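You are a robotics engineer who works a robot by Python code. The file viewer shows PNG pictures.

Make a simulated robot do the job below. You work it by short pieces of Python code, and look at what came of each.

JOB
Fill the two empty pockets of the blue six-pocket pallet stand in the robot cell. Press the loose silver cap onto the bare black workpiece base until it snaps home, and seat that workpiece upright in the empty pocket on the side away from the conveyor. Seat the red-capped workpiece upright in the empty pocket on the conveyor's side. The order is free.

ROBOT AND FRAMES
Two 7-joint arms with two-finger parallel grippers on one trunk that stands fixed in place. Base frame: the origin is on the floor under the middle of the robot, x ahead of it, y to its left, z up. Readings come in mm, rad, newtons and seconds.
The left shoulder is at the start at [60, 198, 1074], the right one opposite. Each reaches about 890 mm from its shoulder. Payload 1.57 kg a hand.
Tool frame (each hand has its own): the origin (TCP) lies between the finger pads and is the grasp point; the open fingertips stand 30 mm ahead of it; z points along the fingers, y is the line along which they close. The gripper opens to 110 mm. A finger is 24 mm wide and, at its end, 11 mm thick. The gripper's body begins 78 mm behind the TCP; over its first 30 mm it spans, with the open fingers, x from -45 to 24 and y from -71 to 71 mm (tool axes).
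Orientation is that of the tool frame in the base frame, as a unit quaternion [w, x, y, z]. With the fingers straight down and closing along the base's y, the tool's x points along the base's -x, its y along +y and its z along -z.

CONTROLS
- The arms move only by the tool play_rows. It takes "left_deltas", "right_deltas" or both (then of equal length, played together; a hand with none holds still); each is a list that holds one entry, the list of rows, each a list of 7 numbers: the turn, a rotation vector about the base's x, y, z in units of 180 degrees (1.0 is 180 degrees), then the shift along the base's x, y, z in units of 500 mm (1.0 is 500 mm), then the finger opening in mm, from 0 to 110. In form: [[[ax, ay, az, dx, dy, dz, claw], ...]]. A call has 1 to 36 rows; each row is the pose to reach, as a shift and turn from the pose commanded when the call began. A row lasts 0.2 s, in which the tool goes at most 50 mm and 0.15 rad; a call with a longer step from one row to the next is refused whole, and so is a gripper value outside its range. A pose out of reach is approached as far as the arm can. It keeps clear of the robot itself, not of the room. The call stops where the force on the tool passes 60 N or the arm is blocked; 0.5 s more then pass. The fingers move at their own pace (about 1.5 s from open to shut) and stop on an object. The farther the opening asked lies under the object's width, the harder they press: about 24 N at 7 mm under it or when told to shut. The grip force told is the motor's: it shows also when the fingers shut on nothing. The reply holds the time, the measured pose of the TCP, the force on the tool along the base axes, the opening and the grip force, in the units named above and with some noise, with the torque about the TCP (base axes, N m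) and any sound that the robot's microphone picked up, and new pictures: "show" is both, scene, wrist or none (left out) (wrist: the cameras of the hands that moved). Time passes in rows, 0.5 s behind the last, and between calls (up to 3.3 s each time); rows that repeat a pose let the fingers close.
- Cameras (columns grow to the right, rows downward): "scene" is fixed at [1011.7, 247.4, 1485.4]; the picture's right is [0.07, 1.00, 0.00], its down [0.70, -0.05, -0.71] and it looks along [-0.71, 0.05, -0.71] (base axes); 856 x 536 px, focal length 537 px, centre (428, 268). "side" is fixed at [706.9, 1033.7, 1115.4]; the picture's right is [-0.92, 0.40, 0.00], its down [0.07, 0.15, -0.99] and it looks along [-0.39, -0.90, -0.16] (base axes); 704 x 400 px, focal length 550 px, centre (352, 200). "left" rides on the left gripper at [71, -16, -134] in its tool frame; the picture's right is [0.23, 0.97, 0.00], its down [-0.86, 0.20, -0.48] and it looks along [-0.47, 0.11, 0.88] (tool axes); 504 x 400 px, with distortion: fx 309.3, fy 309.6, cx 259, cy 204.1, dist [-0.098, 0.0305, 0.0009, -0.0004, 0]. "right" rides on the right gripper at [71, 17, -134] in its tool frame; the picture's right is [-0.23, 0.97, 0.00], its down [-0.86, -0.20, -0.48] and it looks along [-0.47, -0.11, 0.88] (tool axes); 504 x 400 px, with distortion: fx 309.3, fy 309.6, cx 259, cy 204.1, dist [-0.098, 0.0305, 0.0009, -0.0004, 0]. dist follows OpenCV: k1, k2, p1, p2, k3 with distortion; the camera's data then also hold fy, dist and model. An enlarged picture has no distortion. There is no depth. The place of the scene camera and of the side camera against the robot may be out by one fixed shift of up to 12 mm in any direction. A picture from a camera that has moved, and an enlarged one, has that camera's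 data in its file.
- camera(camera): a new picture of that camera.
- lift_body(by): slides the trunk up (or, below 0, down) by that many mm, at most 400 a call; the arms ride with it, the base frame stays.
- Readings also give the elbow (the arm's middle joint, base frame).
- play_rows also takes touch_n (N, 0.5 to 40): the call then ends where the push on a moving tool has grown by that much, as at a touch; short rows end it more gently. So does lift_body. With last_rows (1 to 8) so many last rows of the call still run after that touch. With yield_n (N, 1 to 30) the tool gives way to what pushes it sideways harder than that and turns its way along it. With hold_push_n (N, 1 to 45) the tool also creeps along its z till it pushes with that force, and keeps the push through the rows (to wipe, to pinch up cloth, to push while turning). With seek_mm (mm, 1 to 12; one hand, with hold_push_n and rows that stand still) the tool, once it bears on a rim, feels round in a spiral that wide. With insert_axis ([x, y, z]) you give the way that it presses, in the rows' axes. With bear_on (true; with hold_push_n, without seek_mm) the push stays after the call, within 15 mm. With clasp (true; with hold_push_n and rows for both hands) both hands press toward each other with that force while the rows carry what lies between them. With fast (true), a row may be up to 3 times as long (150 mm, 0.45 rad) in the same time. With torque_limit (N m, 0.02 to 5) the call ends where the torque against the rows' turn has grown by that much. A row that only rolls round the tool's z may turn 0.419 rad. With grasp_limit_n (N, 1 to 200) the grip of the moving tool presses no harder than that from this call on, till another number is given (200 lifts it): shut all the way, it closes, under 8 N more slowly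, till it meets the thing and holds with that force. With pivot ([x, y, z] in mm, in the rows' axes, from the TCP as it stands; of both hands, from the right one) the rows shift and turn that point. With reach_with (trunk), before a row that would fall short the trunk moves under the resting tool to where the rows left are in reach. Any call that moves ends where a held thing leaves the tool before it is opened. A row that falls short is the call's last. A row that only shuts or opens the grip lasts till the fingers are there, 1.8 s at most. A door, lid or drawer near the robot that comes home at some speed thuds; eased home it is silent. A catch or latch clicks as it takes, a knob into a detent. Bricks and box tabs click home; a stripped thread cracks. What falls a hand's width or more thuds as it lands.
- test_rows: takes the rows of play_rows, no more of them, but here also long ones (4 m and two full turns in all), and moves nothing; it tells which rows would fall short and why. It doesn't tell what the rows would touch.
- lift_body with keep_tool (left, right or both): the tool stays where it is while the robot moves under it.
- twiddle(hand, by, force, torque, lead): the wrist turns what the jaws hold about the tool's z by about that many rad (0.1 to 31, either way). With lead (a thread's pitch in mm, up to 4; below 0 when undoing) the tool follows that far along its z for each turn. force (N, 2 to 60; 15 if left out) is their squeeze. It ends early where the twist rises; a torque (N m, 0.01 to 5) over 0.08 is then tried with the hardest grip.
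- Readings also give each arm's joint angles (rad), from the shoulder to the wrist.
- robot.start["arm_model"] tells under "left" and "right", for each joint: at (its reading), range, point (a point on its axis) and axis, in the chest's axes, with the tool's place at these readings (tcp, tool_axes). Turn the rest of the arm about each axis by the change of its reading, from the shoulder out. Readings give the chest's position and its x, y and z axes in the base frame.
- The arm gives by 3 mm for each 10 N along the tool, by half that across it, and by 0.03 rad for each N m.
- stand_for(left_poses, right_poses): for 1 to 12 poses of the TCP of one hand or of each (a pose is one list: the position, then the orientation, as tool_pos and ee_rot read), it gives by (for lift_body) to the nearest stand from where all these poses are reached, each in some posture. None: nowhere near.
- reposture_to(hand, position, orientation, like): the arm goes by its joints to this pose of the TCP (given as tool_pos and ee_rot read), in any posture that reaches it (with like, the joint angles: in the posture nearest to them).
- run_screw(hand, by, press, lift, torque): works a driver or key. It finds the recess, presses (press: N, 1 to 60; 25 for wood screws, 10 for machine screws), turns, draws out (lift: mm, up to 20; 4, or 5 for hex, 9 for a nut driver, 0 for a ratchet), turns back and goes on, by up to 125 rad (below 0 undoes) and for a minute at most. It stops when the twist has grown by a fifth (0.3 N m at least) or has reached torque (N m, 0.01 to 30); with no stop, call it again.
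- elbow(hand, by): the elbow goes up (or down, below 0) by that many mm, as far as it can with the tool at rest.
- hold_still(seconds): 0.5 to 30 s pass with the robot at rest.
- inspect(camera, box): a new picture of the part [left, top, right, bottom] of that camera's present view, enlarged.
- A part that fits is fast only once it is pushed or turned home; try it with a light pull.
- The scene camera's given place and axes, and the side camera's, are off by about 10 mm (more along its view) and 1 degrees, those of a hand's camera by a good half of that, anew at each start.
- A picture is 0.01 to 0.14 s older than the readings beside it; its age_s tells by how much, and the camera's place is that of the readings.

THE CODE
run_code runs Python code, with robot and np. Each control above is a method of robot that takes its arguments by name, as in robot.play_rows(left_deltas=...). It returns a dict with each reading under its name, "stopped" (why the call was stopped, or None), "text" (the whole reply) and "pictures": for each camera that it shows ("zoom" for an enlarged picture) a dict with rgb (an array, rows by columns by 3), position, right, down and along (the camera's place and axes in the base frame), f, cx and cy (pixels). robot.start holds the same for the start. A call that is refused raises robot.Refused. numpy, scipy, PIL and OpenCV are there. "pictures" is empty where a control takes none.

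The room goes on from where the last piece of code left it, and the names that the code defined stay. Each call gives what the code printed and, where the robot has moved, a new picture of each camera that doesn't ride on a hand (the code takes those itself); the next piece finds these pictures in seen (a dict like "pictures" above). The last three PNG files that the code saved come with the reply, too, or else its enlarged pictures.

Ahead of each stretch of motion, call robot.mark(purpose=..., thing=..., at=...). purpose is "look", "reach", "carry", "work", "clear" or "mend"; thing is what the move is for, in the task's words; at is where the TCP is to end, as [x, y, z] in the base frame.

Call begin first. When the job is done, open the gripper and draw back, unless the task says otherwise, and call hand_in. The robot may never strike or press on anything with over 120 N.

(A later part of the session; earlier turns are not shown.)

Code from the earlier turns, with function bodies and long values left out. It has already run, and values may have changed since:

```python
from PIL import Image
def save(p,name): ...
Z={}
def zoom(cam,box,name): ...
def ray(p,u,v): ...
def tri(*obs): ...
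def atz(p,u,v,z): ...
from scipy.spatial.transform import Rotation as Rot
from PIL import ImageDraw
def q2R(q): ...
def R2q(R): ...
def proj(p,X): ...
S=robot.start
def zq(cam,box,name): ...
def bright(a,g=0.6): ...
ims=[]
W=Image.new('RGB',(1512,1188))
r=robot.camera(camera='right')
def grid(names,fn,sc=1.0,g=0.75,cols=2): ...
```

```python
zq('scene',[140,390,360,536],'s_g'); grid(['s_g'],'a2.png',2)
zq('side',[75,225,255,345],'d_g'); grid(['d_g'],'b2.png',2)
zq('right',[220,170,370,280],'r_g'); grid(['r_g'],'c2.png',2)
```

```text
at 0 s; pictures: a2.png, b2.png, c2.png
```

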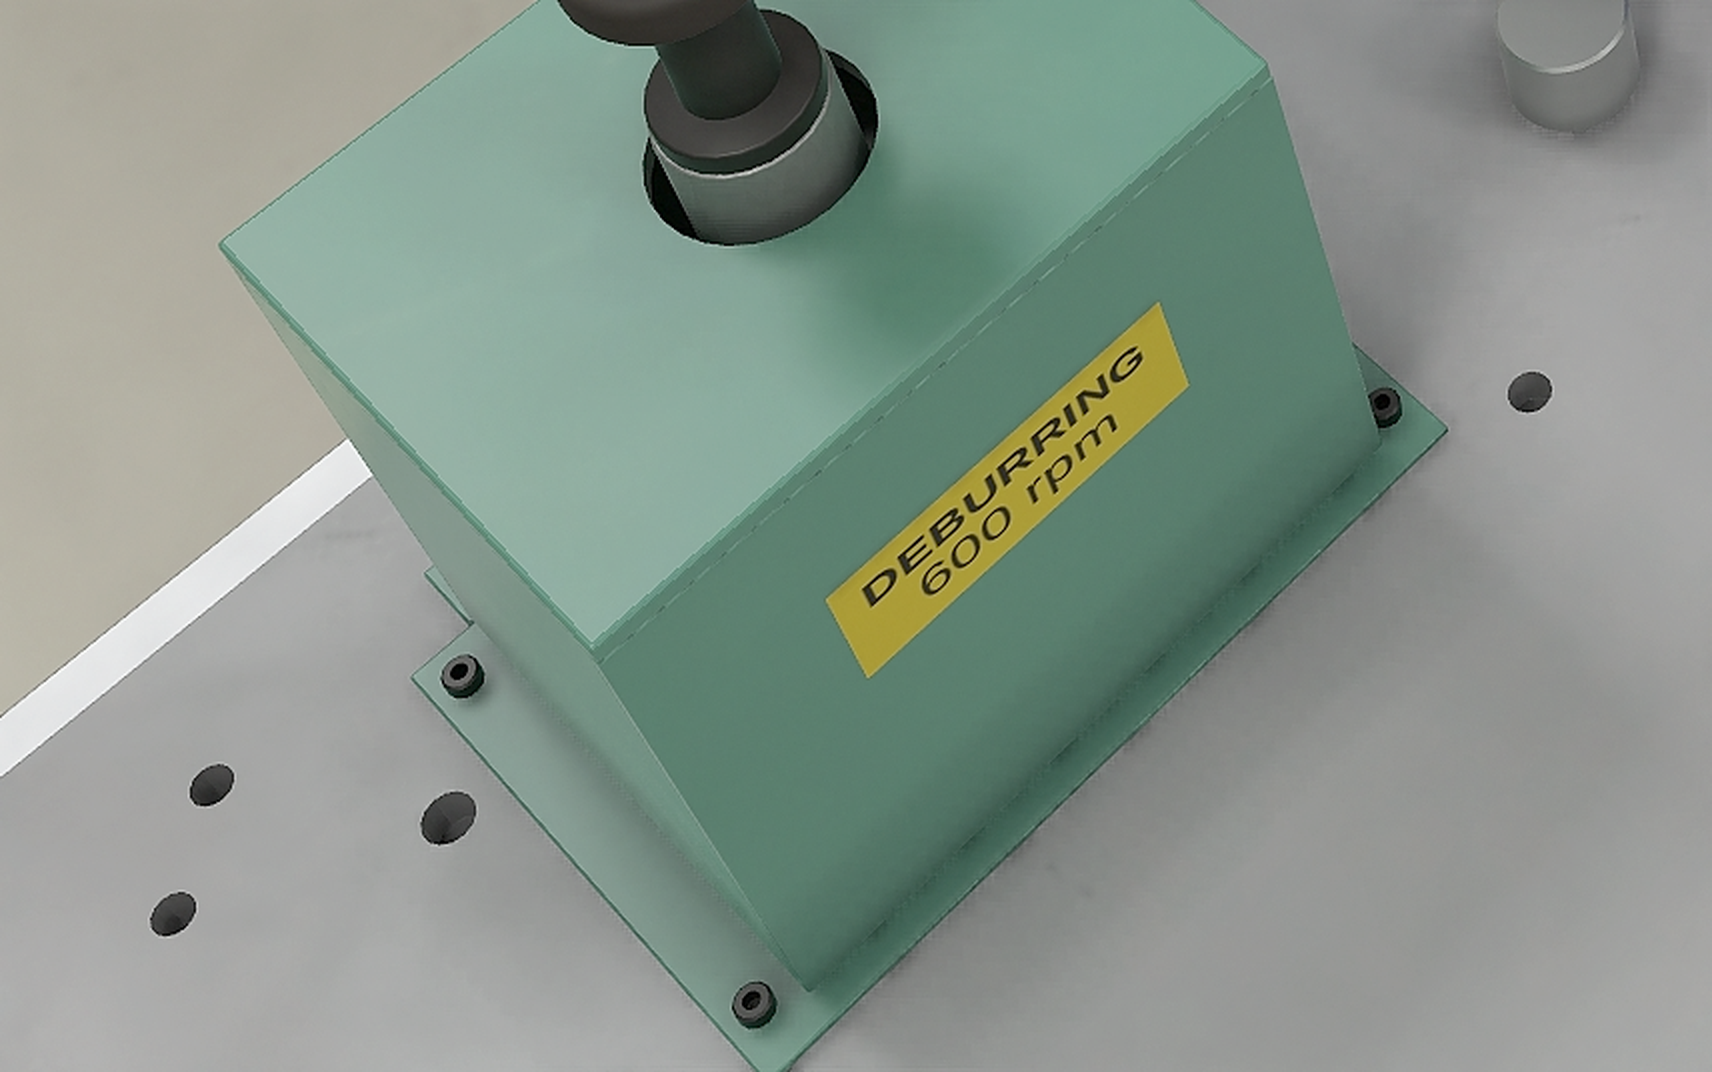

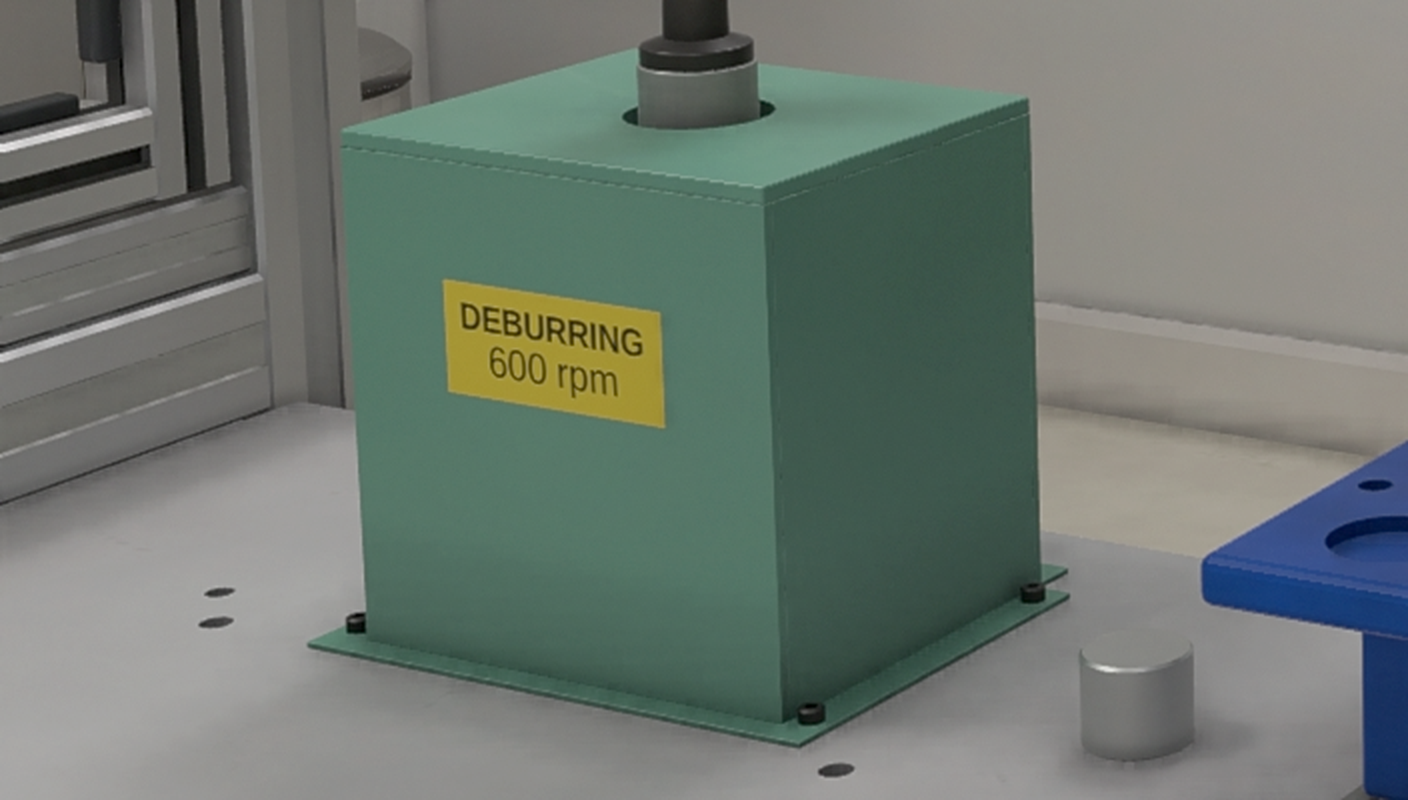

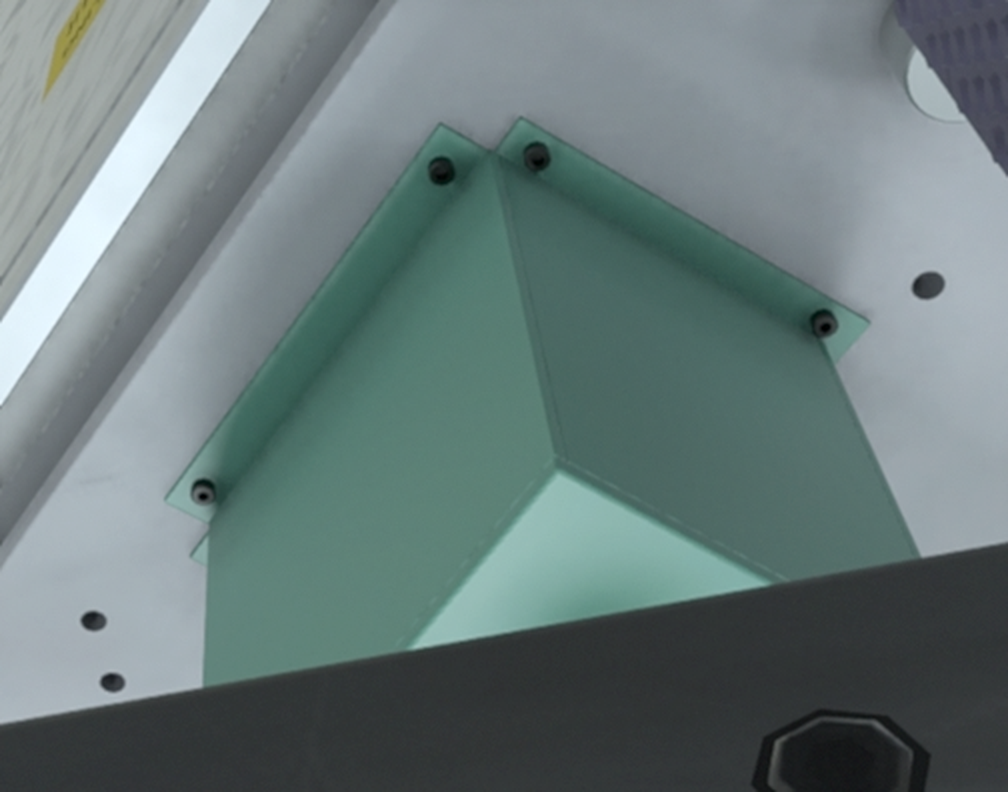

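```python
from scipy.optimize import least_squares
CAM={'s':'scene','d':'side','l':'left','r':'right'}
for n,p in Z.items():
    if 'cam' not in p: p['cam']=CAM[n[0]]
OBS=[]  # (point, picture, u, v, sigma px)
def ob(pic,sc,sig=1.0,**pts):
    for k,(u,v) in pts.items(): OBS.append((k,pic,u/sc,v/sc,sig))
ob('s_cv',2,c1=(499,535),c2=(654,405),c3=(804,278),k1=(603,686),k2=(1089,308),k3=(1204,359),k4=(1050,262),red=(1388,537))
ob('d_cv',2,c1=(355,214),c2=(639,254),c3=(942,296),k1=(143,222),k2=(1090,402),k3=(1089,456),red=(676,373))
ob('l_cv',2,c1=(130,444),c2=(355,314),c3=(602,171),k1=(90,691),k2=(796,316),k3=(827,421),k4=(826,219))
ob('l_red',1,red=(267,227))
ob('s_g',2,h1=(1529.5,392),h2=(212,785),h3=(173,914),g1=(1383,402),g2=(751,1000),gc=(1447,430),y1=(826,600),y2=(1159,302),y3=(1189,384),y4=(867,679),gt1=(1267,63),gt2=(594,648))
ob('d_g',2,h1=(836,770),h2=(219,592),h3=(216,622),g1=(811,706),g2=(357,615),gc=(800,745),y1=(443,279),y2=(661,312),y3=(665,429),y4=(448,392),gt1=(764,189),gt2=(342,131),g3=(1033,586),gt3=(1028,98),gc2=(1069,595),gc3=(1067,570))
ob('r_g',2,h1=(928.5,285),h2=(93.5,621),h3=(112.5,682.5),g1=(825,327),gc=(870,321),g3=(538,160),gt3=(559,467),gc2=(520,118),gc3=(441,124))
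ob('s_parts',1,cap=(330,90),base=(547,413))
ob('d_parts',1,cap=(576,86),base=(161,225))
ob('s_pal',1,pA=(498,353),pB=(584.5,272),w1=(383,222),w2=(473,146),w3=(272,149),w4=(363,78),q1=(406,348.5),q2=(558,212.5),q3=(291,269))
ob('d_pal',1,pA=(212,248),pB=(356,272),w1=(298,102),w2=(435,122),w3=(377,60),w4=(508,77),q1=(199,212.5),q2=(443,252))
ob('r_pal',1,pA=(361.5,318),pB=(435,244),w1=(325,284),w2=(406,197),w3=(244,223),w4=(324,128),q1=(301.5,323.5),q3=(227.5,270.5))
ob('l_pal',1,pB=(314.5,287.5),w2=(175,217),q2=(303.5,207.5))
# finger tip inner corners: (hand, sx, sy, picture,u,v,sigma)
FO=[]
def fo(h,pic,sc,off,sig,L):
    for sx,sy,u,v in L: FO.append((h,sx,sy,pic,(u-off[0])/sc,(v-off[1])/sc,sig))
fo('right','r_f1',1.5,(0,0),3,[(1,-1,366,145),(-1,-1,518,489)])
fo('right','r_f2',1.5,(756,0),3,[(1,1,1057,178),(-1,1,1083,505)])
fo('left','l_f1',1.5,(0,594),3,[(1,-1,445,763),(-1,-1,406,1120)])
fo('left','l_f2',1.5,(756,594),3,[(1,1,1152,728),(-1,1,1025,1027)])
fo('right','s_rf',1,(0,0),2,[(-1,-1,239,492),(1,-1,261,437),(-1,1,688,468)])
fo('left','s_lf',1,(0,0),2,[(-1,-1,195,468),(-1,1,590,448)])
fo('right','d_rf',1,(0,0),2,[(-1,-1,274,331),(1,-1,331,330),(-1,1,360,350)])
fo('left','d_lf',1,(0,0),2,[(-1,-1,217,321),(1,-1,269,318),(-1,1,376,358)])
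def camR(p):
    M=np.array([p['right'],p['down'],p['along']],float).T
    U,_,Vt=np.linalg.svd(M); return U@Vt
CORR={c:np.zeros(6) for c in CAM.values()}
def fix(p,C=None):
    if isinstance(p,str): p=Z[p]
    c=(C or CORR)[p['cam']]; R=camR(p); R2=R@Rot.from_rotvec(c[3:]).as_matrix()
    q=dict(p); q['position']=np.array(p['position'])+R@c[:3]; q['right'],q['down'],q['along']=R2.T
    return q
TOOL={} # picture -> {hand:(R,t)}
T0={h:(q2R(S[h+'_ee_rot']),np.array(S[h+'_tool_pos'])) for h in('left','right')}
LEVEL=[['h1','h2','h3'],['w1','w2','w3','w4'],['pA','pB','q1','q2','q3'],['c1','c2','c3'],['gt1','gt2','gt3'],['g1','g2','g3']]
def BA(verbose=True):
    global CORR,PT,FG
    names=sorted({o[0] for o in OBS}); cams=list(CAM.values())
    X0=[tri(*[(fix(o[1]),o[2],o[3]) for o in OBS if o[0]==n])[0] for n in names]
    x0=np.concatenate([np.concatenate([CORR[c] for c in cams]),[12,55.5,30],np.zeros(6),np.ravel(X0)])
    def unpack(x):
        return {c:x[6*i:6*i+6] for i,c in enumerate(cams)},x[24:27],{'left':x[27:30],'right':x[30:33]},dict(zip(names,x[33:].reshape(-1,3)))
    pics={o[1] for o in OBS}|{o[3] for o in FO}
    def res(x):
        C,fg,dt,P=unpack(x); F={n:fix(n,C) for n in pics}; r=[]
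        for k,pic,u,v,s in OBS: r+=list((proj(F[pic],P[k])[0]-[u,v])/s)
        for h,sx,sy,pic,u,v,s in FO:
            R,t=T0[h]; r+=list((proj(F[pic],t+dt[h]+R@(fg*[sx,sy,1]))[0]-[u,v])/s)
        for c in cams:
            k=(12,0.017) if c in('scene','side') else (5,0.009)
            r+=list(C[c][:3]/k[0])+list(C[c][3:]/k[1])
        r+=list((fg-[12,55.5,30])/[0.5,0.7,0.5])+list(dt['left']/0.6)+list(dt['right']/0.6)
        for L in LEVEL:
            z=np.array([P[k][2] for k in L]); r+=list((z-z.mean())/0.2)
        return np.array(r)
    s=least_squares(res,x0,x_scale='jac',loss='soft_l1',f_scale=2)
    CORR,FG,dt,PT=unpack(s.x)
    r=res(s.x)
    if verbose:
        for c in cams: print(c,CORR[c][:3].round(1),np.degrees(CORR[c][3:]).round(2))
        print(FG.round(2),dt,'rms',np.sqrt(np.mean(r**2)))
        for i,o in enumerate(OBS+FO):
            if np.hypot(*r[2*i:2*i+2])>2: print('  big',o,r[2*i:2*i+2].round(1))
        cov=np.linalg.inv(s.jac.T@s.jac); sd=np.sqrt(np.diag(cov))[33:].reshape(-1,3)
        for n,e in zip(names,sd): print(n,PT[n].round(1),e.round(1))
BA()
```

```text
scene [-2.3  6.2  2.8] [0.19 0.41 0.68]
side [-4.4  6.  -3.9] [ 0.48 -0.24 -0.93]
left [ 2.6 -1.1 -6.8] [ 0.16 -0.09 -0.1 ]
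right [4.  2.7 4.8] [-0.58 -0.27  0.2 ]
[11.91 55.72 30.  ] {'left': array([ 0.0150447 , -0.07568864,  0.11052868]), 'right': array([-0.04929007,  0.01397326, -0.10927363])} rms 12.842515057677216
  big ('h2', 's_g', 106.0, 392.5, 1.0) [0.4 2.1]
  big ('h3', 's_g', 86.5, 457.0, 1.0) [0.5 2.2]
  big ('h2', 'd_g', 109.5, 296.0, 1.0) [159.1 -49.6]
  big ('h3', 'd_g', 108.0, 311.0, 1.0) [118.4 -60.4]
  big ('left', -1, -1, 'l_f1', 270.6666666666667, 350.6666666666667, 3) [ 1.1 -3.4]
base [685.7 230.5 768. ] [1.2 0.9 1.3]
c1 [260.9 444.6 860.8] [0.8 0.9 1. ]
c2 [229.1 476.5 860.7] [0.8 0.9 1. ]
c3 [196.6 509.1 860.7] [0.9 1.  1. ]
cap [552.4 155.5 763.7] [1.  0.8 1.1]
g1 [627.3 119.6 745.8] [1.1 0.9 1.2]
g2 [732.4  13.9 745.9] [1.3 1.1 1.3]
g3 [561.6  54.6 745.9] [1.1 1.  1.2]
gc [631.5 131.9 740.6] [1.2 0.9 1.3]
gc2 [551.5  52.3 741.3] [1.1 1.  1.3]
gc3 [548.7  32.8 741.4] [1.1 1.  1.3]
gt1 [633.7 119.3 880.4] [1.  0.8 1.1]
gt2 [729.1  23.3 880.4] [1.2 1.  1.1]
gt3 [557.8  43.6 880.4] [0.9 0.8 1.1]
h1 [624.5 147.9 739.1] [1.1 0.9 1.3]
h2 [683.  -94.8 739. ] [1.4 1.2 1.3]
h3 [706.4 -95.6 739. ] [1.4 1.2 1.3]
k1 [307.7 451.6 867.8] [0.8 0.9 0.9]
k2 [210.8 554.4 861.8] [0.9 1.1 1. ]
k3 [226.4 570.  861.7] [1.  1.1 1. ]
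k4 [194.7 552.2 859.6] [1.  1.1 1.2]
pA [515.6 270.2 826.4] [0.9 0.7 1. ]
pB [477.6 308.5 826.4] [0.8 0.7 1. ]
q1 [510.6 233.8 826.5] [0.9 0.7 1. ]
q2 [444.4 300.6 826.4] [0.8 0.7 1. ]
q3 [465.4 188.5 826.4] [0.9 0.7 1. ]
red [304.9 573.5 886.4] [0.9 1.1 1. ]
w1 [473.  227.9 860.5] [0.8 0.7 0.9]
w2 [434.8 266.1 860.3] [0.7 0.6 0.9]
w3 [429.  183.8 860.4] [0.7 0.6 0.9]
w4 [390.9 222.2 860.4] [0.7 0.6 0.9]
y1 [707.1  46.8 845. ] [1.2 1.  1.3]
y2 [657.6  96.6 844.9] [1.1 0.9 1.2]
y3 [657.5  96.5 814.7] [1.1 0.9 1.2]
y4 [707.3  46.5 814.8] [1.2 1.  1.3]
at 0 s; pictures: none, as the robot has not moved
```

```python
OBS[:]=[o for o in OBS if not(o[0] in('h2','h3') and o[1]=='d_g')]
FO[:]=[o for o in FO if not(o[3]=='l_f1' and o[1]==-1)]
BA()
def circ(c,r,n=90):
    a=np.linspace(0,2*np.pi,n); return np.array(c)+np.stack([r*np.cos(a),r*np.sin(a),0*a],1)
def over(n,circles,sc=2,g=0.7,crop=None):
    p=fix(n); im=Image.fromarray(bright(p['rgb'],g)); im=im.resize((int(im.width*sc),int(im.height*sc)),Image.LANCZOS); d=ImageDraw.Draw(im)
    for c,r in circles:
        for u,v in proj(p,circ(c,r,60))*sc: d.ellipse([u-1,v-1,u+1,v+1],fill=(0,255,0))
    return im
def mont(ims,fn,cols=2):
    w=max(i.width for i in ims);h=max(i.height for i in ims)
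    W=Image.new('RGB',(w*min(cols,len(ims)),h*((len(ims)+cols-1)//cols)))
    for i,im in enumerate(ims): W.paste(im,(w*(i%cols),h*(i//cols)))
    W.save(fn)
BASEP={}
def zat(cam,X,half,name):
    p=robot.camera(camera=cam)['pictures'][cam]; p['cam']=cam; BASEP[cam]=p
    u,v=proj(fix(p),X)[0]; H,Wd=p['rgb'].shape[:2]
    b=[max(0,int(u-half)),max(0,int(v-half)),min(Wd,int(u+half)),min(H,int(v+half))]
    return zq(cam,b,name)
dz=lambda X,d:np.array(X)+[0,0,d]
ims=[]
for k,L in [('base',[(0,6.5),(-14,15),(-29,15)]),('cap',[(-1,15),(-24.5,15)]),('red',[(-1,15),(-25,15),(-39,15)])]:
    for cam,pre in[('scene','s'),('side','d')]:
        zat(cam,dz(PT[k],-16),26,pre+'z_'+k)
        im=over(pre+'z_'+k,[(dz(PT[k],d),r) for d,r in L],sc=600/Z[pre+'z_'+k]['rgb'].shape[0])
        ims.append(im.crop((im.width//2-300,0,im.width//2+300,600)))
mont([ims[i] for i in(0,2,4,1,3,5)],'m.png',3)
```

```text
scene [-1.9  9.4  3.8] [0.44 0.38 0.66]
side [-1.1  3.9 -2.5] [ 0.35 -0.44 -0.96]
left [ 2.4 -0.3 -7.4] [ 0.32 -0.04 -0.16]
right [3.8 2.8 5.1] [-0.54 -0.2   0.16]
[11.8  55.75 30.  ] {'left': array([-0.11800297, -0.08210479,  0.34341238]), 'right': array([ 0.07864677,  0.02382151, -0.34853713])} rms 0.32352097605716895
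base [685.  230.7 768. ] [1.2 0.9 1.3]
c1 [260.4 444.4 861.6] [0.8 0.9 1. ]
c2 [228.5 476.3 861.6] [0.8 0.9 1. ]
c3 [196.  508.7 861.6] [0.9 1.  1. ]
cap [552.  155.7 763.8] [1.  0.8 1.1]
g1 [626.9 120.1 745.9] [1.1 0.9 1.2]
g2 [732.   14.7 745.9] [1.3 1.1 1.3]
g3 [561.6  55.  745.9] [1.1 1.  1.2]
gc [631.1 132.3 740.8] [1.1 0.9 1.3]
gc2 [551.6  52.7 741.1] [1.1 1.  1.3]
gc3 [548.8  33.3 741.1] [1.1 1.  1.3]
gt1 [633.5 119.7 880.2] [1.  0.8 1.1]
gt2 [729.1  24.1 880.3] [1.2 1.  1.1]
gt3 [557.8  43.9 880.3] [0.9 0.8 1.1]
h1 [624.1 148.3 739.8] [1.1 0.9 1.3]
h2 [682.  -93.8 739.8] [1.3 1.2 1.3]
h3 [705.3 -94.6 739.8] [1.4 1.2 1.3]
k1 [307.  451.5 868.5] [0.8 0.9 0.9]
k2 [210.2 554.  862.8] [0.9 1.1 1. ]
k3 [225.7 569.6 862.7] [0.9 1.1 1. ]
k4 [194.  551.8 860.6] [1.  1.1 1.2]
pA [515.1 270.3 826.7] [0.9 0.7 1. ]
pB [476.9 308.5 826.7] [0.8 0.7 1. ]
q1 [510.2 234.  826.7] [0.8 0.7 1. ]
q2 [443.9 300.6 826.7] [0.8 0.7 1. ]
q3 [465.  188.6 826.7] [0.9 0.7 1. ]
red [304.1 573.2 887.2] [0.9 1.1 1. ]
w1 [472.6 228.  860.7] [0.8 0.7 0.9]
w2 [434.4 266.1 860.6] [0.7 0.6 0.9]
w3 [428.7 183.9 860.6] [0.7 0.6 0.9]
w4 [390.5 222.2 860.6] [0.7 0.6 0.9]
y1 [707.   47.5 844.9] [1.2 1.  1.3]
y2 [657.4  97.1 844.9] [1.1 0.9 1.2]
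y3 [657.2  97.  814.7] [1.1 0.9 1.2]
y4 [707.   47.3 814.8] [1.2 1.  1.3]
at 0 s; pictures: m.png
```

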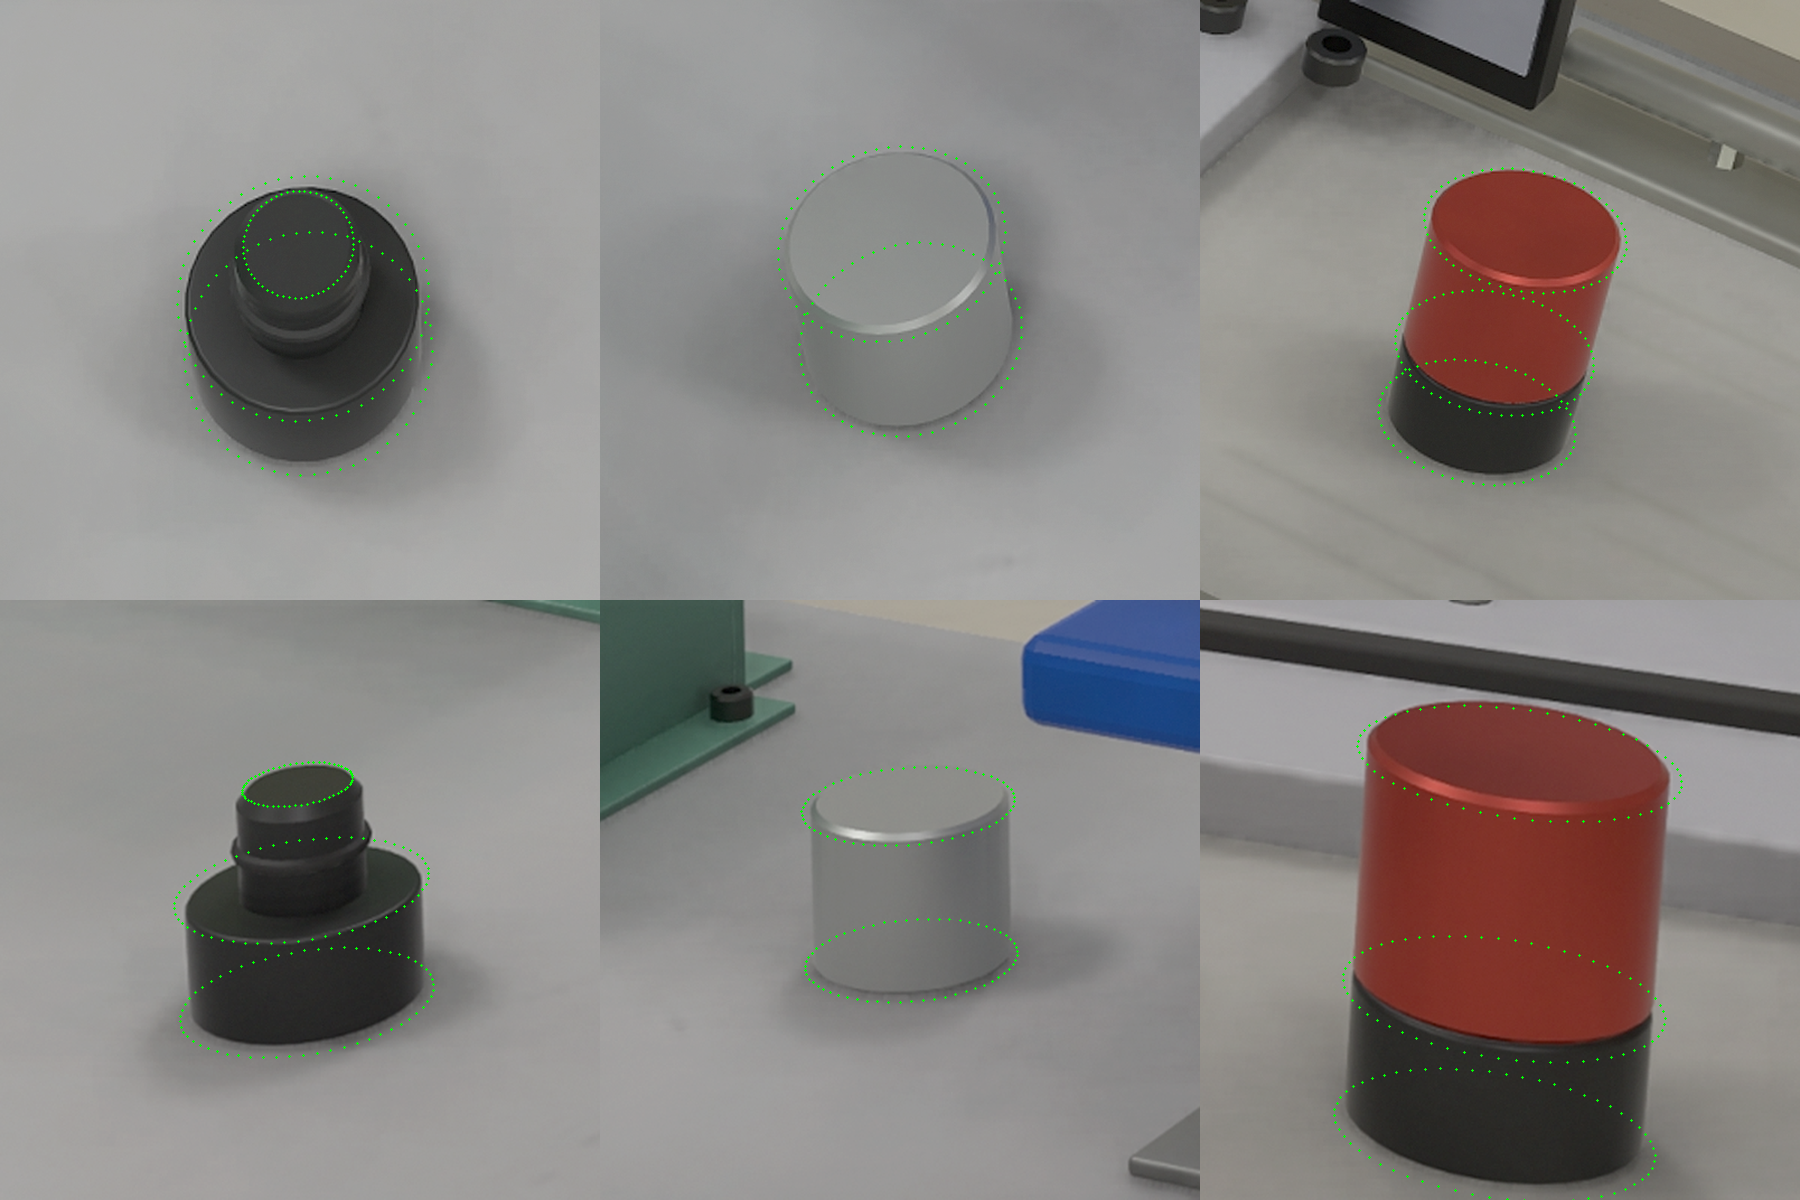

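```python
Z['scene0']=BASEP['scene'];Z['side0']=BASEP['side']
def T(*obs): return tri(*[(fix(n),u,v) for n,u,v in obs])
def uv(X): return np.round([(X[0]+X[1])/2**.5,(X[0]-X[1])/2**.5],1)
def vert(a,b):
    (o1,d1),(o2,d2)=ray(fix(a[0]),*a[1:]),ray(fix(b[0]),*b[1:])
    t=np.linalg.solve(np.array([d1[:2],-d2[:2]]).T,(o2-o1)[:2]); return (o1+d1*t[0]).round(0)
X=vert(('scene0',542,100),('side0',695,280)); print('post',X,uv(X))
for nm,o in dict(mir1=[('s_cv',1228/2,114/2),('d_cv',1172/2,173/2)],mir2=[('s_cv',1446/2,207/2),('d_cv',1176/2,262/2)],pal1=[('s_pal',494,446),('d_pal',84,261)],gear=[('s_pal',557,82),('d_pal',597,168)]).items():
    X,e=T(*o); print(nm,X,e,uv(X))
for px in[(175,217),(677,268)]:
    X=atz(fix('s_pal'),*px,826.7);print(X.round(1),uv(X))
R0=np.diag([-1.,1,-1])
def Ry(deg): return Rot.from_euler('z',deg,degrees=True).as_matrix()@R0
def pose(X,deg): return [float(a) for a in list(X)+R2q(Ry(deg))]
P=[pose([304,573,886],0),pose([477,308.5,860],-20),pose([552,156,773],-45),pose([685,231,830],-45),pose([685,231,780],-45),pose([515,270,870],-45)]
print(robot.stand_for(left_poses=P)['text'])
def row(X,R,g,X0,R0_):
    return [float(a) for a in list(Rot.from_matrix(R@R0_.T).as_rotvec()/np.pi)+list((np.array(X)-X0)/500)+[g]]
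Xs=np.array(S['left_tool_pos'])
W=[([304,573,960],0),([304,573,886],0),([304,573,950],0),([477,308.5,930],-45),([477,308.5,860],-45),([477,308.5,920],-45),([552,156,920],-45),([552,156,773],-45),([560,160,820],-45),([685,231,825],-45),([685,231,770],-45),([685,231,830],-45),([600,250,900],-45),([515,270,900],-45),([515,270,870],-45)]
print(robot.test_rows(left_deltas=[[row(X,Ry(a),60,Xs,R0) for X,a in W]])['text'])
ims=[]
for k in['pA','pB']:
    for cam,pre in[('scene','s'),('side','d')]:
        zat(cam,PT[k],26,pre+'z_'+k)
        im=over(pre+'z_'+k,[(PT[k],15.25),(dz(PT[k],-4),15.25)],sc=600/Z[pre+'z_'+k]['rgb'].shape[0])
        ims.append(im.crop((im.width//2-300,0,im.width//2+300,600)))
mont(ims,'m.png')
```

```text
post [  8. 564. 947.] [ 404.5 -393.2]
mir1 [214.1 569.5 903.5] [0.1, 0.1] [ 554.1 -251.3]
mir2 [241.9 597.5 903.2] [0.0, 0.0] [ 593.5 -251.4]
pal1 [557.4 265.6 825.5] [0.8, 0.8] [581.9 206.3]
gear [390.3 305.  850.9] [0.0, 0.0] [491.7  60.3]
[432.2 140.  826.7] [404.6 206.6]
[478.1 346.5 826.7] [583.1  93.1]
by: None
every row is in reach
at 0 s; pictures: scene, side, m.png
```

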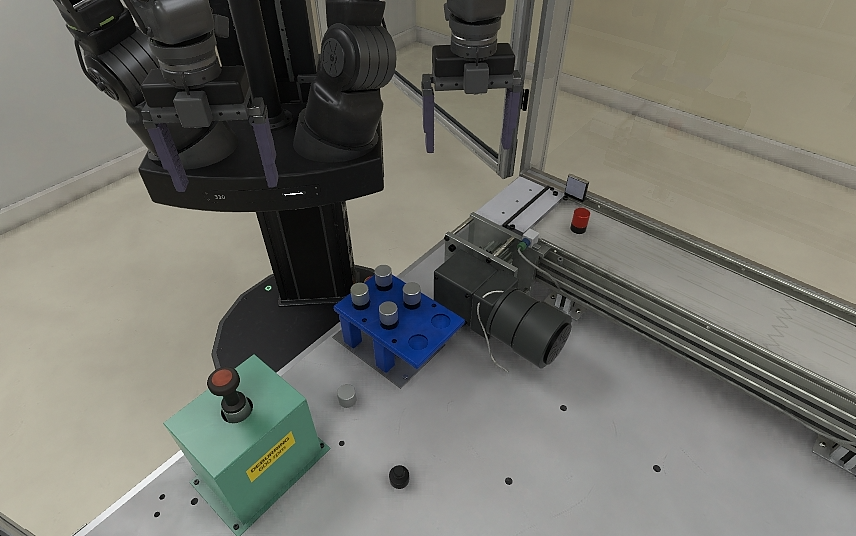

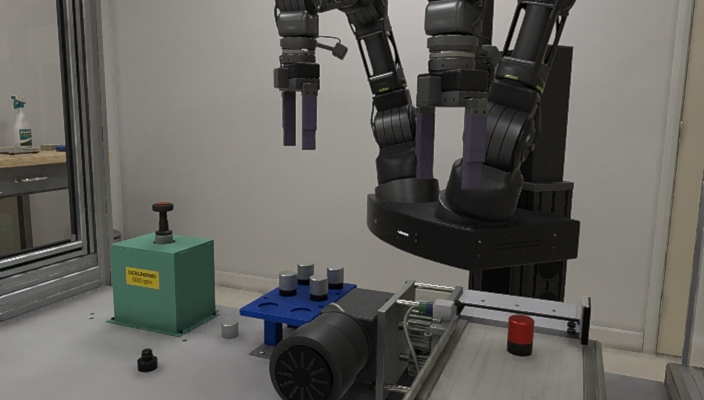

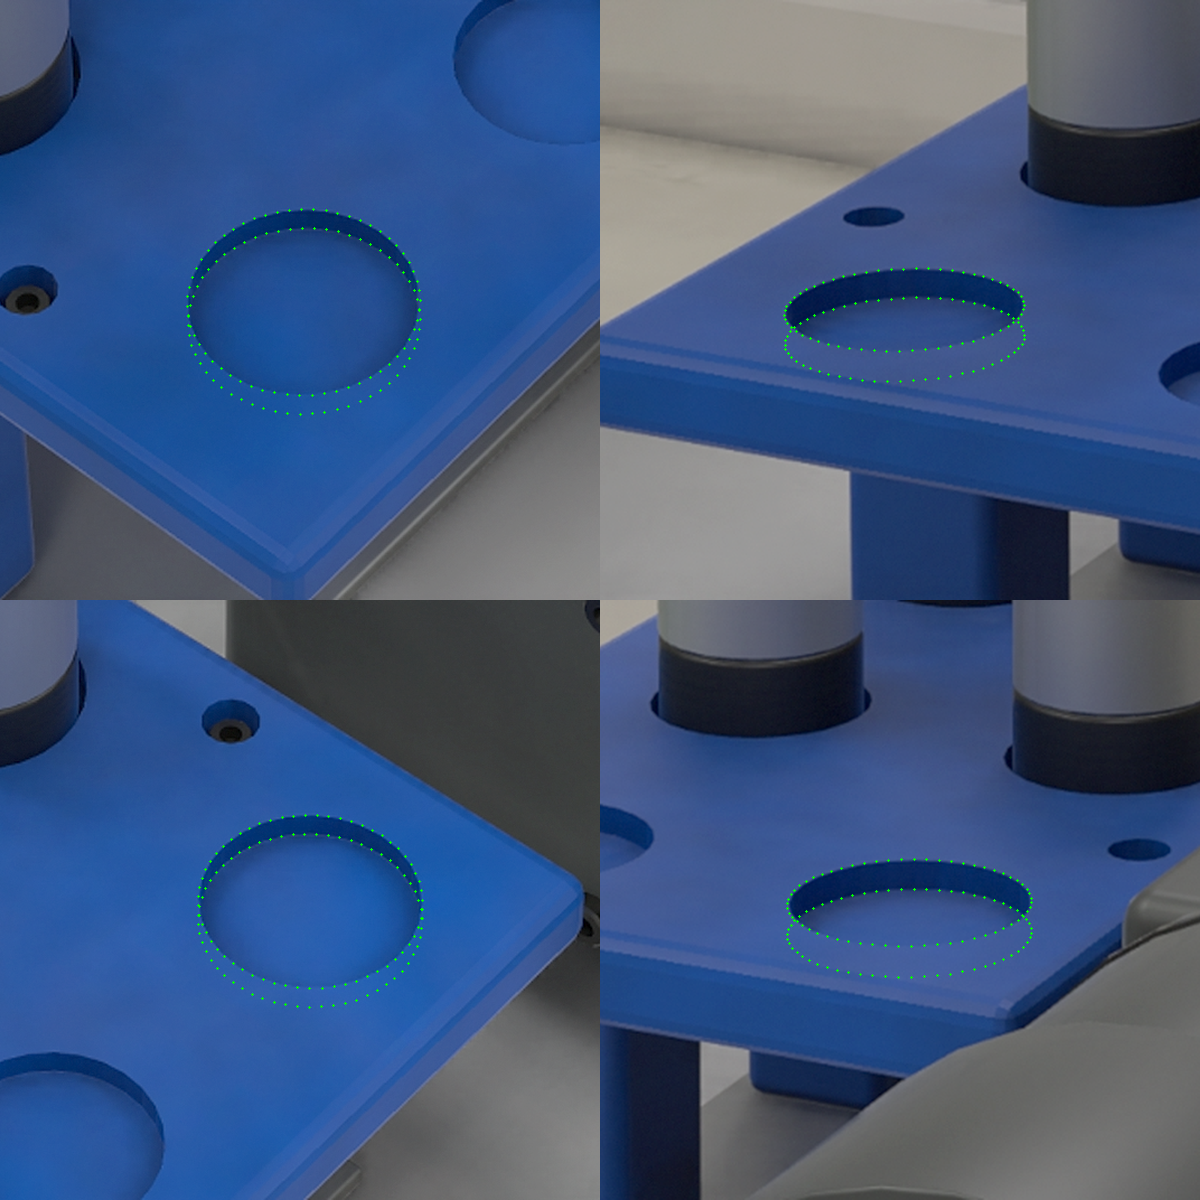

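```python
for p in P+[pose([685,231,780],0),pose([685,231,780],-90),pose([665,231,780],-45)]:
    print(np.round(p,2),robot.stand_for(left_poses=[p])['text'])
for x in(695,705,715,730):
    print(x,robot.test_rows(left_deltas=[[row(X,Ry(a),60,Xs,R0) for X,a in W[:9]+[([x,231,815],-45),([x,231,775],-45)]]])['text'])
M=S['arm_model']['left']
pt=np.array(M['point']);print(np.linalg.norm(pt[3]-pt[1]),np.linalg.norm(pt[5]-pt[3]))
def FK(q,M=M):
    Tm=np.eye(4)
    for i in range(7):
        a=np.array(M['axis'][i]);a/=np.linalg.norm(a);R=Rot.from_rotvec(a*(q[i]-M['at'][i])).as_matrix();p=np.array(M['point'][i])
        A=np.eye(4);A[:3,:3]=R;A[:3,3]=p-R@p;Tm=Tm@A
    return Tm[:3,:3]@np.array(M['tcp'])+Tm[:3,3],Tm[:3,:3]@np.array(M['tool_axes']).T
lo,hi=np.array(M['range']).T
q=np.array(M['at'])
for X,a in W:
    q0=q.copy()
    def f(q):
        t,R=FK(q); return np.r_[t+S['chest position']-X,300*Rot.from_matrix(R@Ry(a).T).as_rotvec(),0.5*(q-q0)]
    s=least_squares(f,q,bounds=(lo,hi));q=s.x;print(X,a,q.round(2),np.abs(s.fun[:6]).max().round(2))
```

```text
[304. 573. 886.   0.   0.   1.   0.] by: 0.0
[4.770e+02 3.085e+02 8.600e+02 0.000e+00 1.700e-01 9.800e-01 0.000e+00] by: 0.0
[5.52e+02 1.56e+02 7.73e+02 0.00e+00 3.80e-01 9.20e-01 0.00e+00] by: 0.0
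[6.85e+02 2.31e+02 8.30e+02 0.00e+00 3.80e-01 9.20e-01 0.00e+00] by: None
[6.85e+02 2.31e+02 7.80e+02 0.00e+00 3.80e-01 9.20e-01 0.00e+00] by: None
[5.15e+02 2.70e+02 8.70e+02 0.00e+00 3.80e-01 9.20e-01 0.00e+00] by: 0.0
[685. 231. 780.   0.   0.   1.   0.] by: None
[6.85e+02 2.31e+02 7.80e+02 0.00e+00 7.10e-01 7.10e-01 0.00e+00] by: None
[6.65e+02 2.31e+02 7.80e+02 0.00e+00 3.80e-01 9.20e-01 0.00e+00] by: 0.0
695 every row is in reach
705 every row is in reach
715 left hand would fall short: row 10, 11 (row 10: joint 6 at its end (1 is at the shoulder); short by 9.0 mm and 0.0 rad; no clear posture reaches the last pose from here; it does with the tool turned by [0.0, -0.262, 0.0] rad about the base axes; with reach_with the robot looks for a place from which the rows are in reach)
730 left hand would fall short: row 10, 11 (row 10: joint 6 at its end (1 is at the shoulder); short by 26.0 mm and 0.0 rad; no clear posture reaches the last pose from here; it does with the tool turned by [0.367, -0.367, 0.0] rad about the base axes; with reach_with the robot looks for a place from which the rows are in reach)
310.14544974898473 336.9958308347449
[304, 573, 960] 0 [ 0.91  0.08  0.01  1.76 -0.25  1.04 -0.8 ] 0.0
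[304, 573, 886] 0 [ 0.93  0.2  -0.01  1.83 -0.27  0.85 -0.79] 0.0
[304, 573, 950] 0 [ 0.91  0.09  0.01  1.78 -0.25  1.01 -0.8 ] 0.0
[477, 308.5, 930] -45 [ 0.41  0.3   0.29  1.86 -0.52  1.   -0.64] 0.0
[477, 308.5, 860] -45 [ 0.42  0.43  0.24  1.91 -0.61  0.84 -0.58] 0.0
[477, 308.5, 920] -45 [ 0.41  0.32  0.28  1.87 -0.53  0.98 -0.63] 0.0
[552, 156, 920] -45 [ 0.08  0.62  0.3   1.59 -0.58  1.1  -0.3 ] 0.0
[552, 156, 773] -45 [ 0.1   0.87  0.19  1.62 -0.71  0.81 -0.22] 0.0
[560, 160, 820] -45 [ 0.1   0.79  0.22  1.6  -0.67  0.91 -0.27] 0.0
[685, 231, 825] -45 [ 0.15  1.19  0.25  0.74 -0.62  1.27 -0.63] 0.0
[685, 231, 770] -45 [ 0.17  1.29  0.24  0.71 -0.63  1.19 -0.64] 0.0
[685, 231, 830] -45 [ 0.14  1.18  0.26  0.74 -0.62  1.27 -0.63] 0.0
[600, 250, 900] -45 [ 0.22  0.73  0.27  1.36 -0.59  1.14 -0.54] 0.0
[515, 270, 900] -45 [ 0.31  0.46  0.26  1.76 -0.57  0.98 -0.52] 0.0
[515, 270, 870] -45 [ 0.31  0.52  0.24  1.78 -0.6   0.92 -0.5 ] 0.0
at 0 s; pictures: scene, side
```

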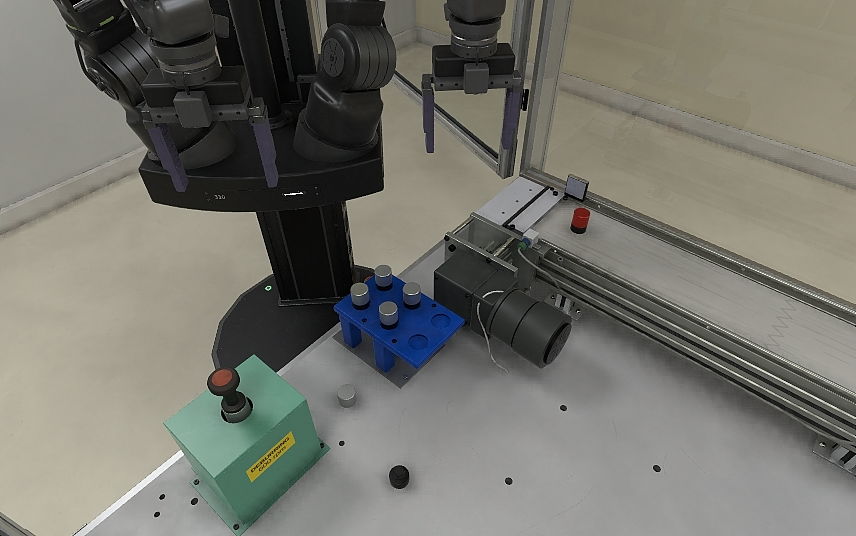

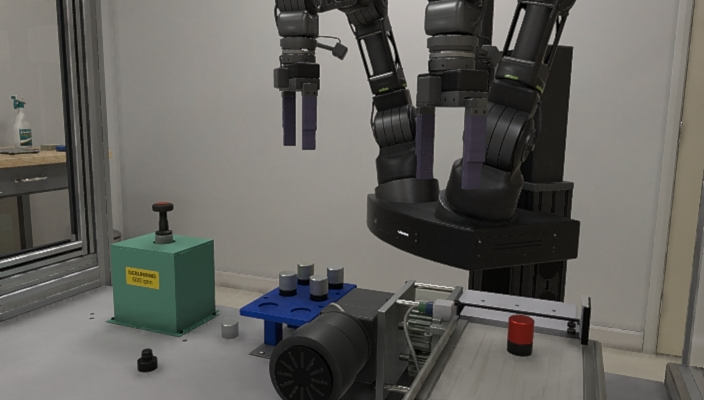

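```python
np.set_printoptions(suppress=True)
CMD={'X':np.array([278.6,369.0,1043.8]),'yaw':0.,'g':110.}
LOG=[]
def rounded(pts,rad):
    pts=[np.array(p,float) for p in pts]; out=[pts[0]]
    for i in range(1,len(pts)-1):
        a,b,c=pts[i-1:i+2]; r=rad[i-1] if hasattr(rad,'__len__') else rad
        la,lc=np.linalg.norm(a-b),np.linalg.norm(c-b)
        p=b+(a-b)/la*min(r,la*(1 if i==1 else .5)); q=b+(c-b)/lc*min(r,lc*(1 if i==len(pts)-2 else .5))
        out+=[(1-t)**2*p+2*t*(1-t)*b+t*t*q for t in np.linspace(0,1,20)]
    out.append(pts[-1]); return np.array(out)
def plan(way,yaw=None,g=None,step=36,rad=50,n=None,gspan=(0,.8),yspan=(0,.85)):
    P=rounded([CMD['X']]+list(way),rad); s=np.r_[0,np.cumsum(np.linalg.norm(np.diff(P,axis=0),axis=1))]
    yaw=CMD['yaw'] if yaw is None else yaw; g=CMD['g'] if g is None else g
    n=n or max(2,int(np.ceil(s[-1]*1.5/step)))
    out=[]
    for t in np.arange(1,n+1)/n:
        e=t*t*(3-2*t); X=np.array([np.interp(e*s[-1],s,P[:,k]) for k in range(3)])
        fy=np.clip((e-yspan[0])/(yspan[1]-yspan[0]),0,1); fg=np.clip((t-gspan[0])/(gspan[1]-gspan[0]),0,1)
        out.append((X,CMD['yaw']+(yaw-CMD['yaw'])*fy,CMD['g']+(g-CMD['g'])*fg))
    return out
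def rows_of(L): return [[row(X,Ry(a),float(g),CMD['X'],Ry(CMD['yaw'])) for X,a,g in L]]
def brief(r):
    print('\n'.join(l for l in r['text'].split('\n') if not l.startswith(('right_','trunk','chest axes'))))
def play(L,**kw):
    global last
    r=robot.play_rows(left_deltas=rows_of(L),**kw); last=r; LOG.append(r)
    CMD['X'],CMD['yaw'],CMD['g']=np.array(L[-1][0],float),L[-1][1],L[-1][2]
    if r['stopped']: CMD['X']=np.array(r['left_tool_pos'],float)
    brief(r); print('stopped:',r['stopped'],'cmd',CMD['X'].round(1))
    return r
def tool(r=None):
    r=r or last; return q2R(r['left_ee_rot']),np.array(r['left_tool_pos'],float)
red=PT['red'].copy()
L=plan([[red[0],red[1],985],[red[0],red[1],935]],yaw=-45,g=54,rad=90)
print(len(L),robot.test_rows(left_deltas=rows_of(L))['text'])
robot.mark(purpose='reach',thing='red-capped workpiece',at=[float(red[0]),float(red[1]),890.])
play(L)
def tips(g):
    R,t=tool(); return [t+R@np.array([sx*11.8,sy*(g/2+.75),30]) for sx in(-1,1) for sy in(-1,1)]
def view(cam,X,half,name,circles,size=700,g=0.7):
    zat(cam,X,half,name); im=over(name,circles,sc=size/Z[name]['rgb'].shape[0],g=g)
    x0=im.width//2-size//2; Z[name]['disp']=(size/Z[name]['rgb'].shape[0],x0)
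    return im.crop((x0,0,x0+size,size))
C=[(dz(red,-.8),14),(dz(red,-24),14),(dz(red,-38),14)]+[(x,0.01) for x in tips(last['left_gripper_width'])]
mont([view('left',dz(red,0),80,'l1',C),view('scene',dz(red,0),35,'s1',C),view('side',dz(red,0),40,'d1',C)],'m.png',3)
```

```text
11 every row is in reach
time: 3.2
left_tool_pos: [304.3, 571.8, 934.6]
left_ee_rot: [-0.002, 0.381, 0.925, -0.001]
left_wrist_force: [0.4, -0.1, -0.5]
left_wrist_torque: [-0.02, -0.01, 0.06]
left_gripper_width: 53.9
left_grasp_force: 0.1
left_joint angles: [0.717, 0.106, -0.206, 1.801, -0.232, 0.965, -1.593]
left_elbow: [108.9, 349.8, 1339.6]
left joints allow a turn about the tool's z of: [1.396, -4.712]
chest position: [1.4, 1.6, 1073.1]
stopped: None cmd [304.1 573.2 935. ]
at 3 s; pictures: scene, side
```

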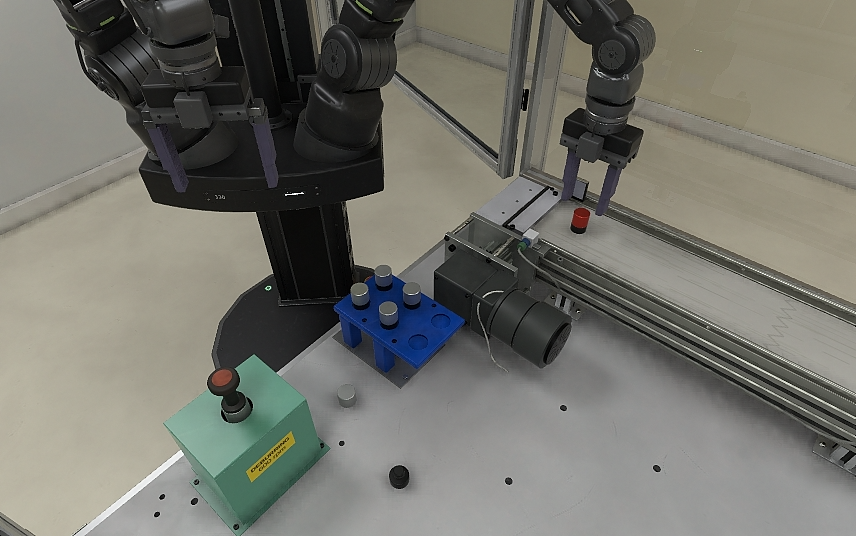

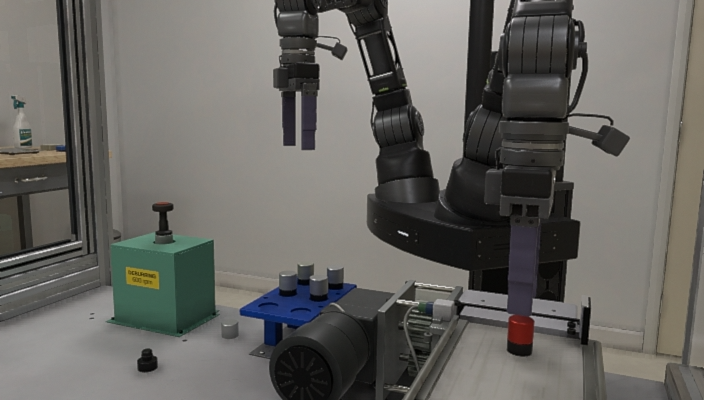

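View /workdir/runs/start0/m.png

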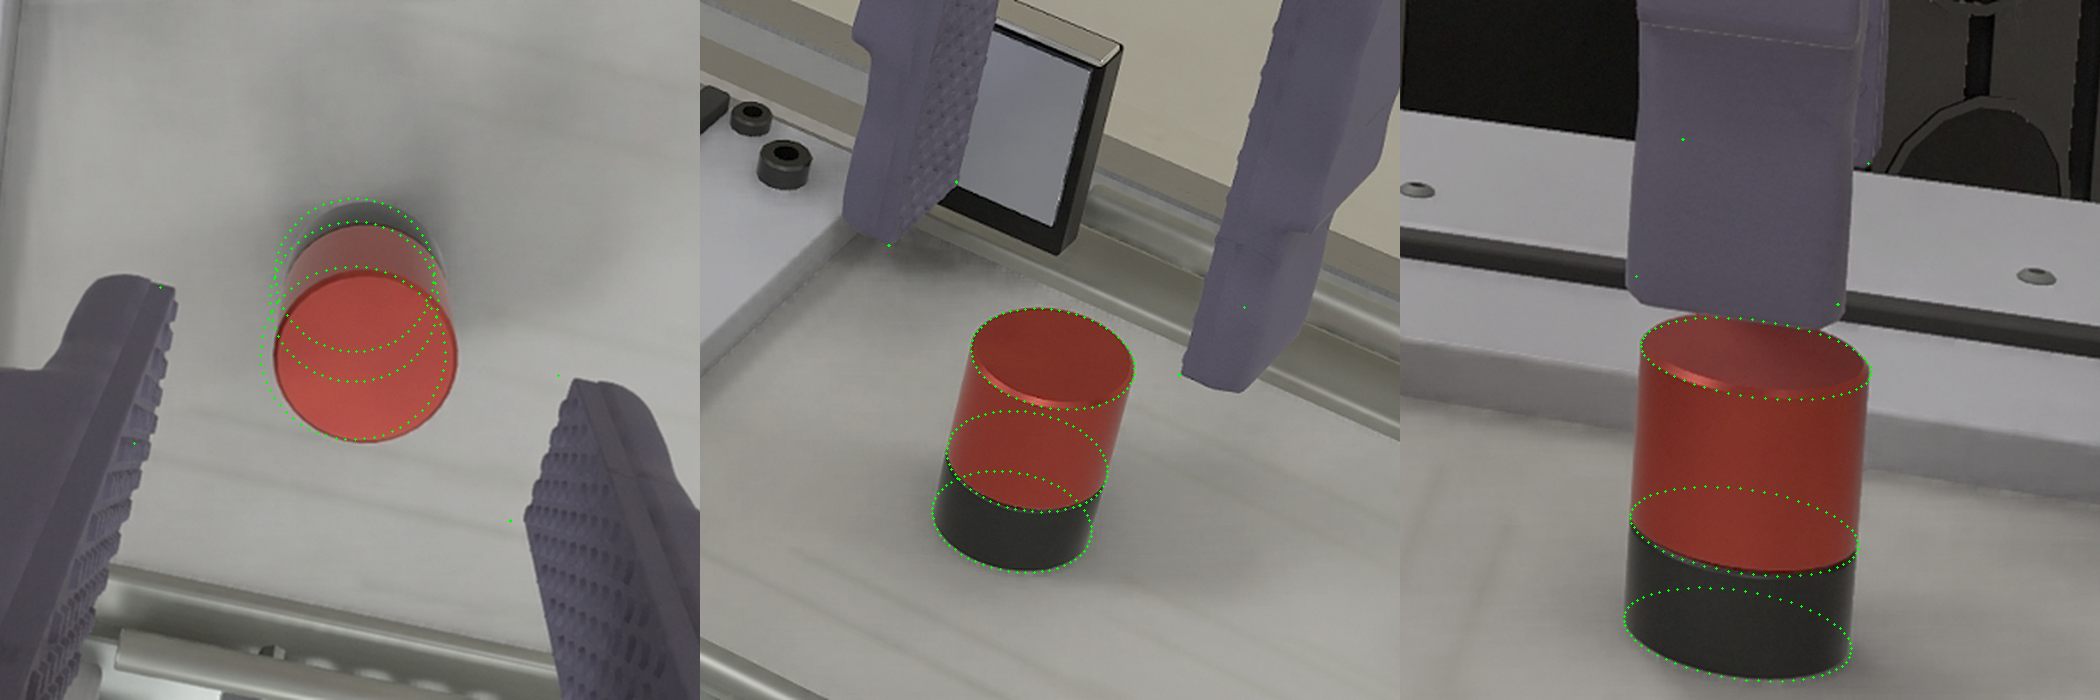

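```python
R,t=T0['left']; p=Z['l_red']; print(R.T@(p['position']-t), (R.T@camR(p)).round(4))
pf=fix('l_red'); HC=(R.T@camR(pf),R.T@(pf['position']-(t+[-.12,-.08,.34]))); print('HC',HC[1])
R,t=tool(); p=Z['l1']; print(R.T@(p['position']-t),(R.T@camR(p)).round(4))
def fk(r):
    t,R=FK(r['left_joint angles']); A=np.array(r['chest axes']).T; return A@t+r['chest position'],A@R
print(fk(S)[0],fk(last)[0])
def intool(n):
    q=dict(Z[n]); q['position']=HC[1]; q['right'],q['down'],q['along']=HC[0].T; return q
def undisp(n,u,v,k=0,size=700):
    sc,x0=Z[n]['disp']; return (u-k*size+x0)/sc,v/sc
q=intool('l1'); sc,x0=Z['l1']['disp']
for sx in(-1,1):
    for sy in(-1,1): print(sx,sy,proj(q,[sx*11.8,sy*27.75,30])[0]*sc-[x0,0])
X=atz(q,*undisp('l1',366,356),934.6-886.4);print('red in tool',X, t+R@X)
```

```text
[  70.6017182   -17.75909828 -132.95909828] [[ 0.2277 -0.8537 -0.4684]
 [ 0.9737  0.2007  0.1075]
 [ 0.0022 -0.4806  0.8769]]
HC [  74.71527903  -16.21117896 -138.98532221]
[  70.88449606  -16.43495225 -133.63783357] [[ 0.2263 -0.8552 -0.4663]
 [ 0.9741  0.197   0.1115]
 [-0.0035 -0.4794  0.8776]]
[ 278.38428644  368.5724415  1043.65672919] [303.84676273 571.58302524 935.82422773]
-1 -1 [148.04702809 443.09867778]
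-1 1 [525.97004593 522.80382772]
1 -1 [175.50542019 287.21583092]
1 1 [575.21699932 376.71196842]
red in tool [ 0.95173065  0.77041848 48.2       ] [303.95206569 573.00152446 886.40067826]
at 3 s; pictures: none, as the robot has not moved
```

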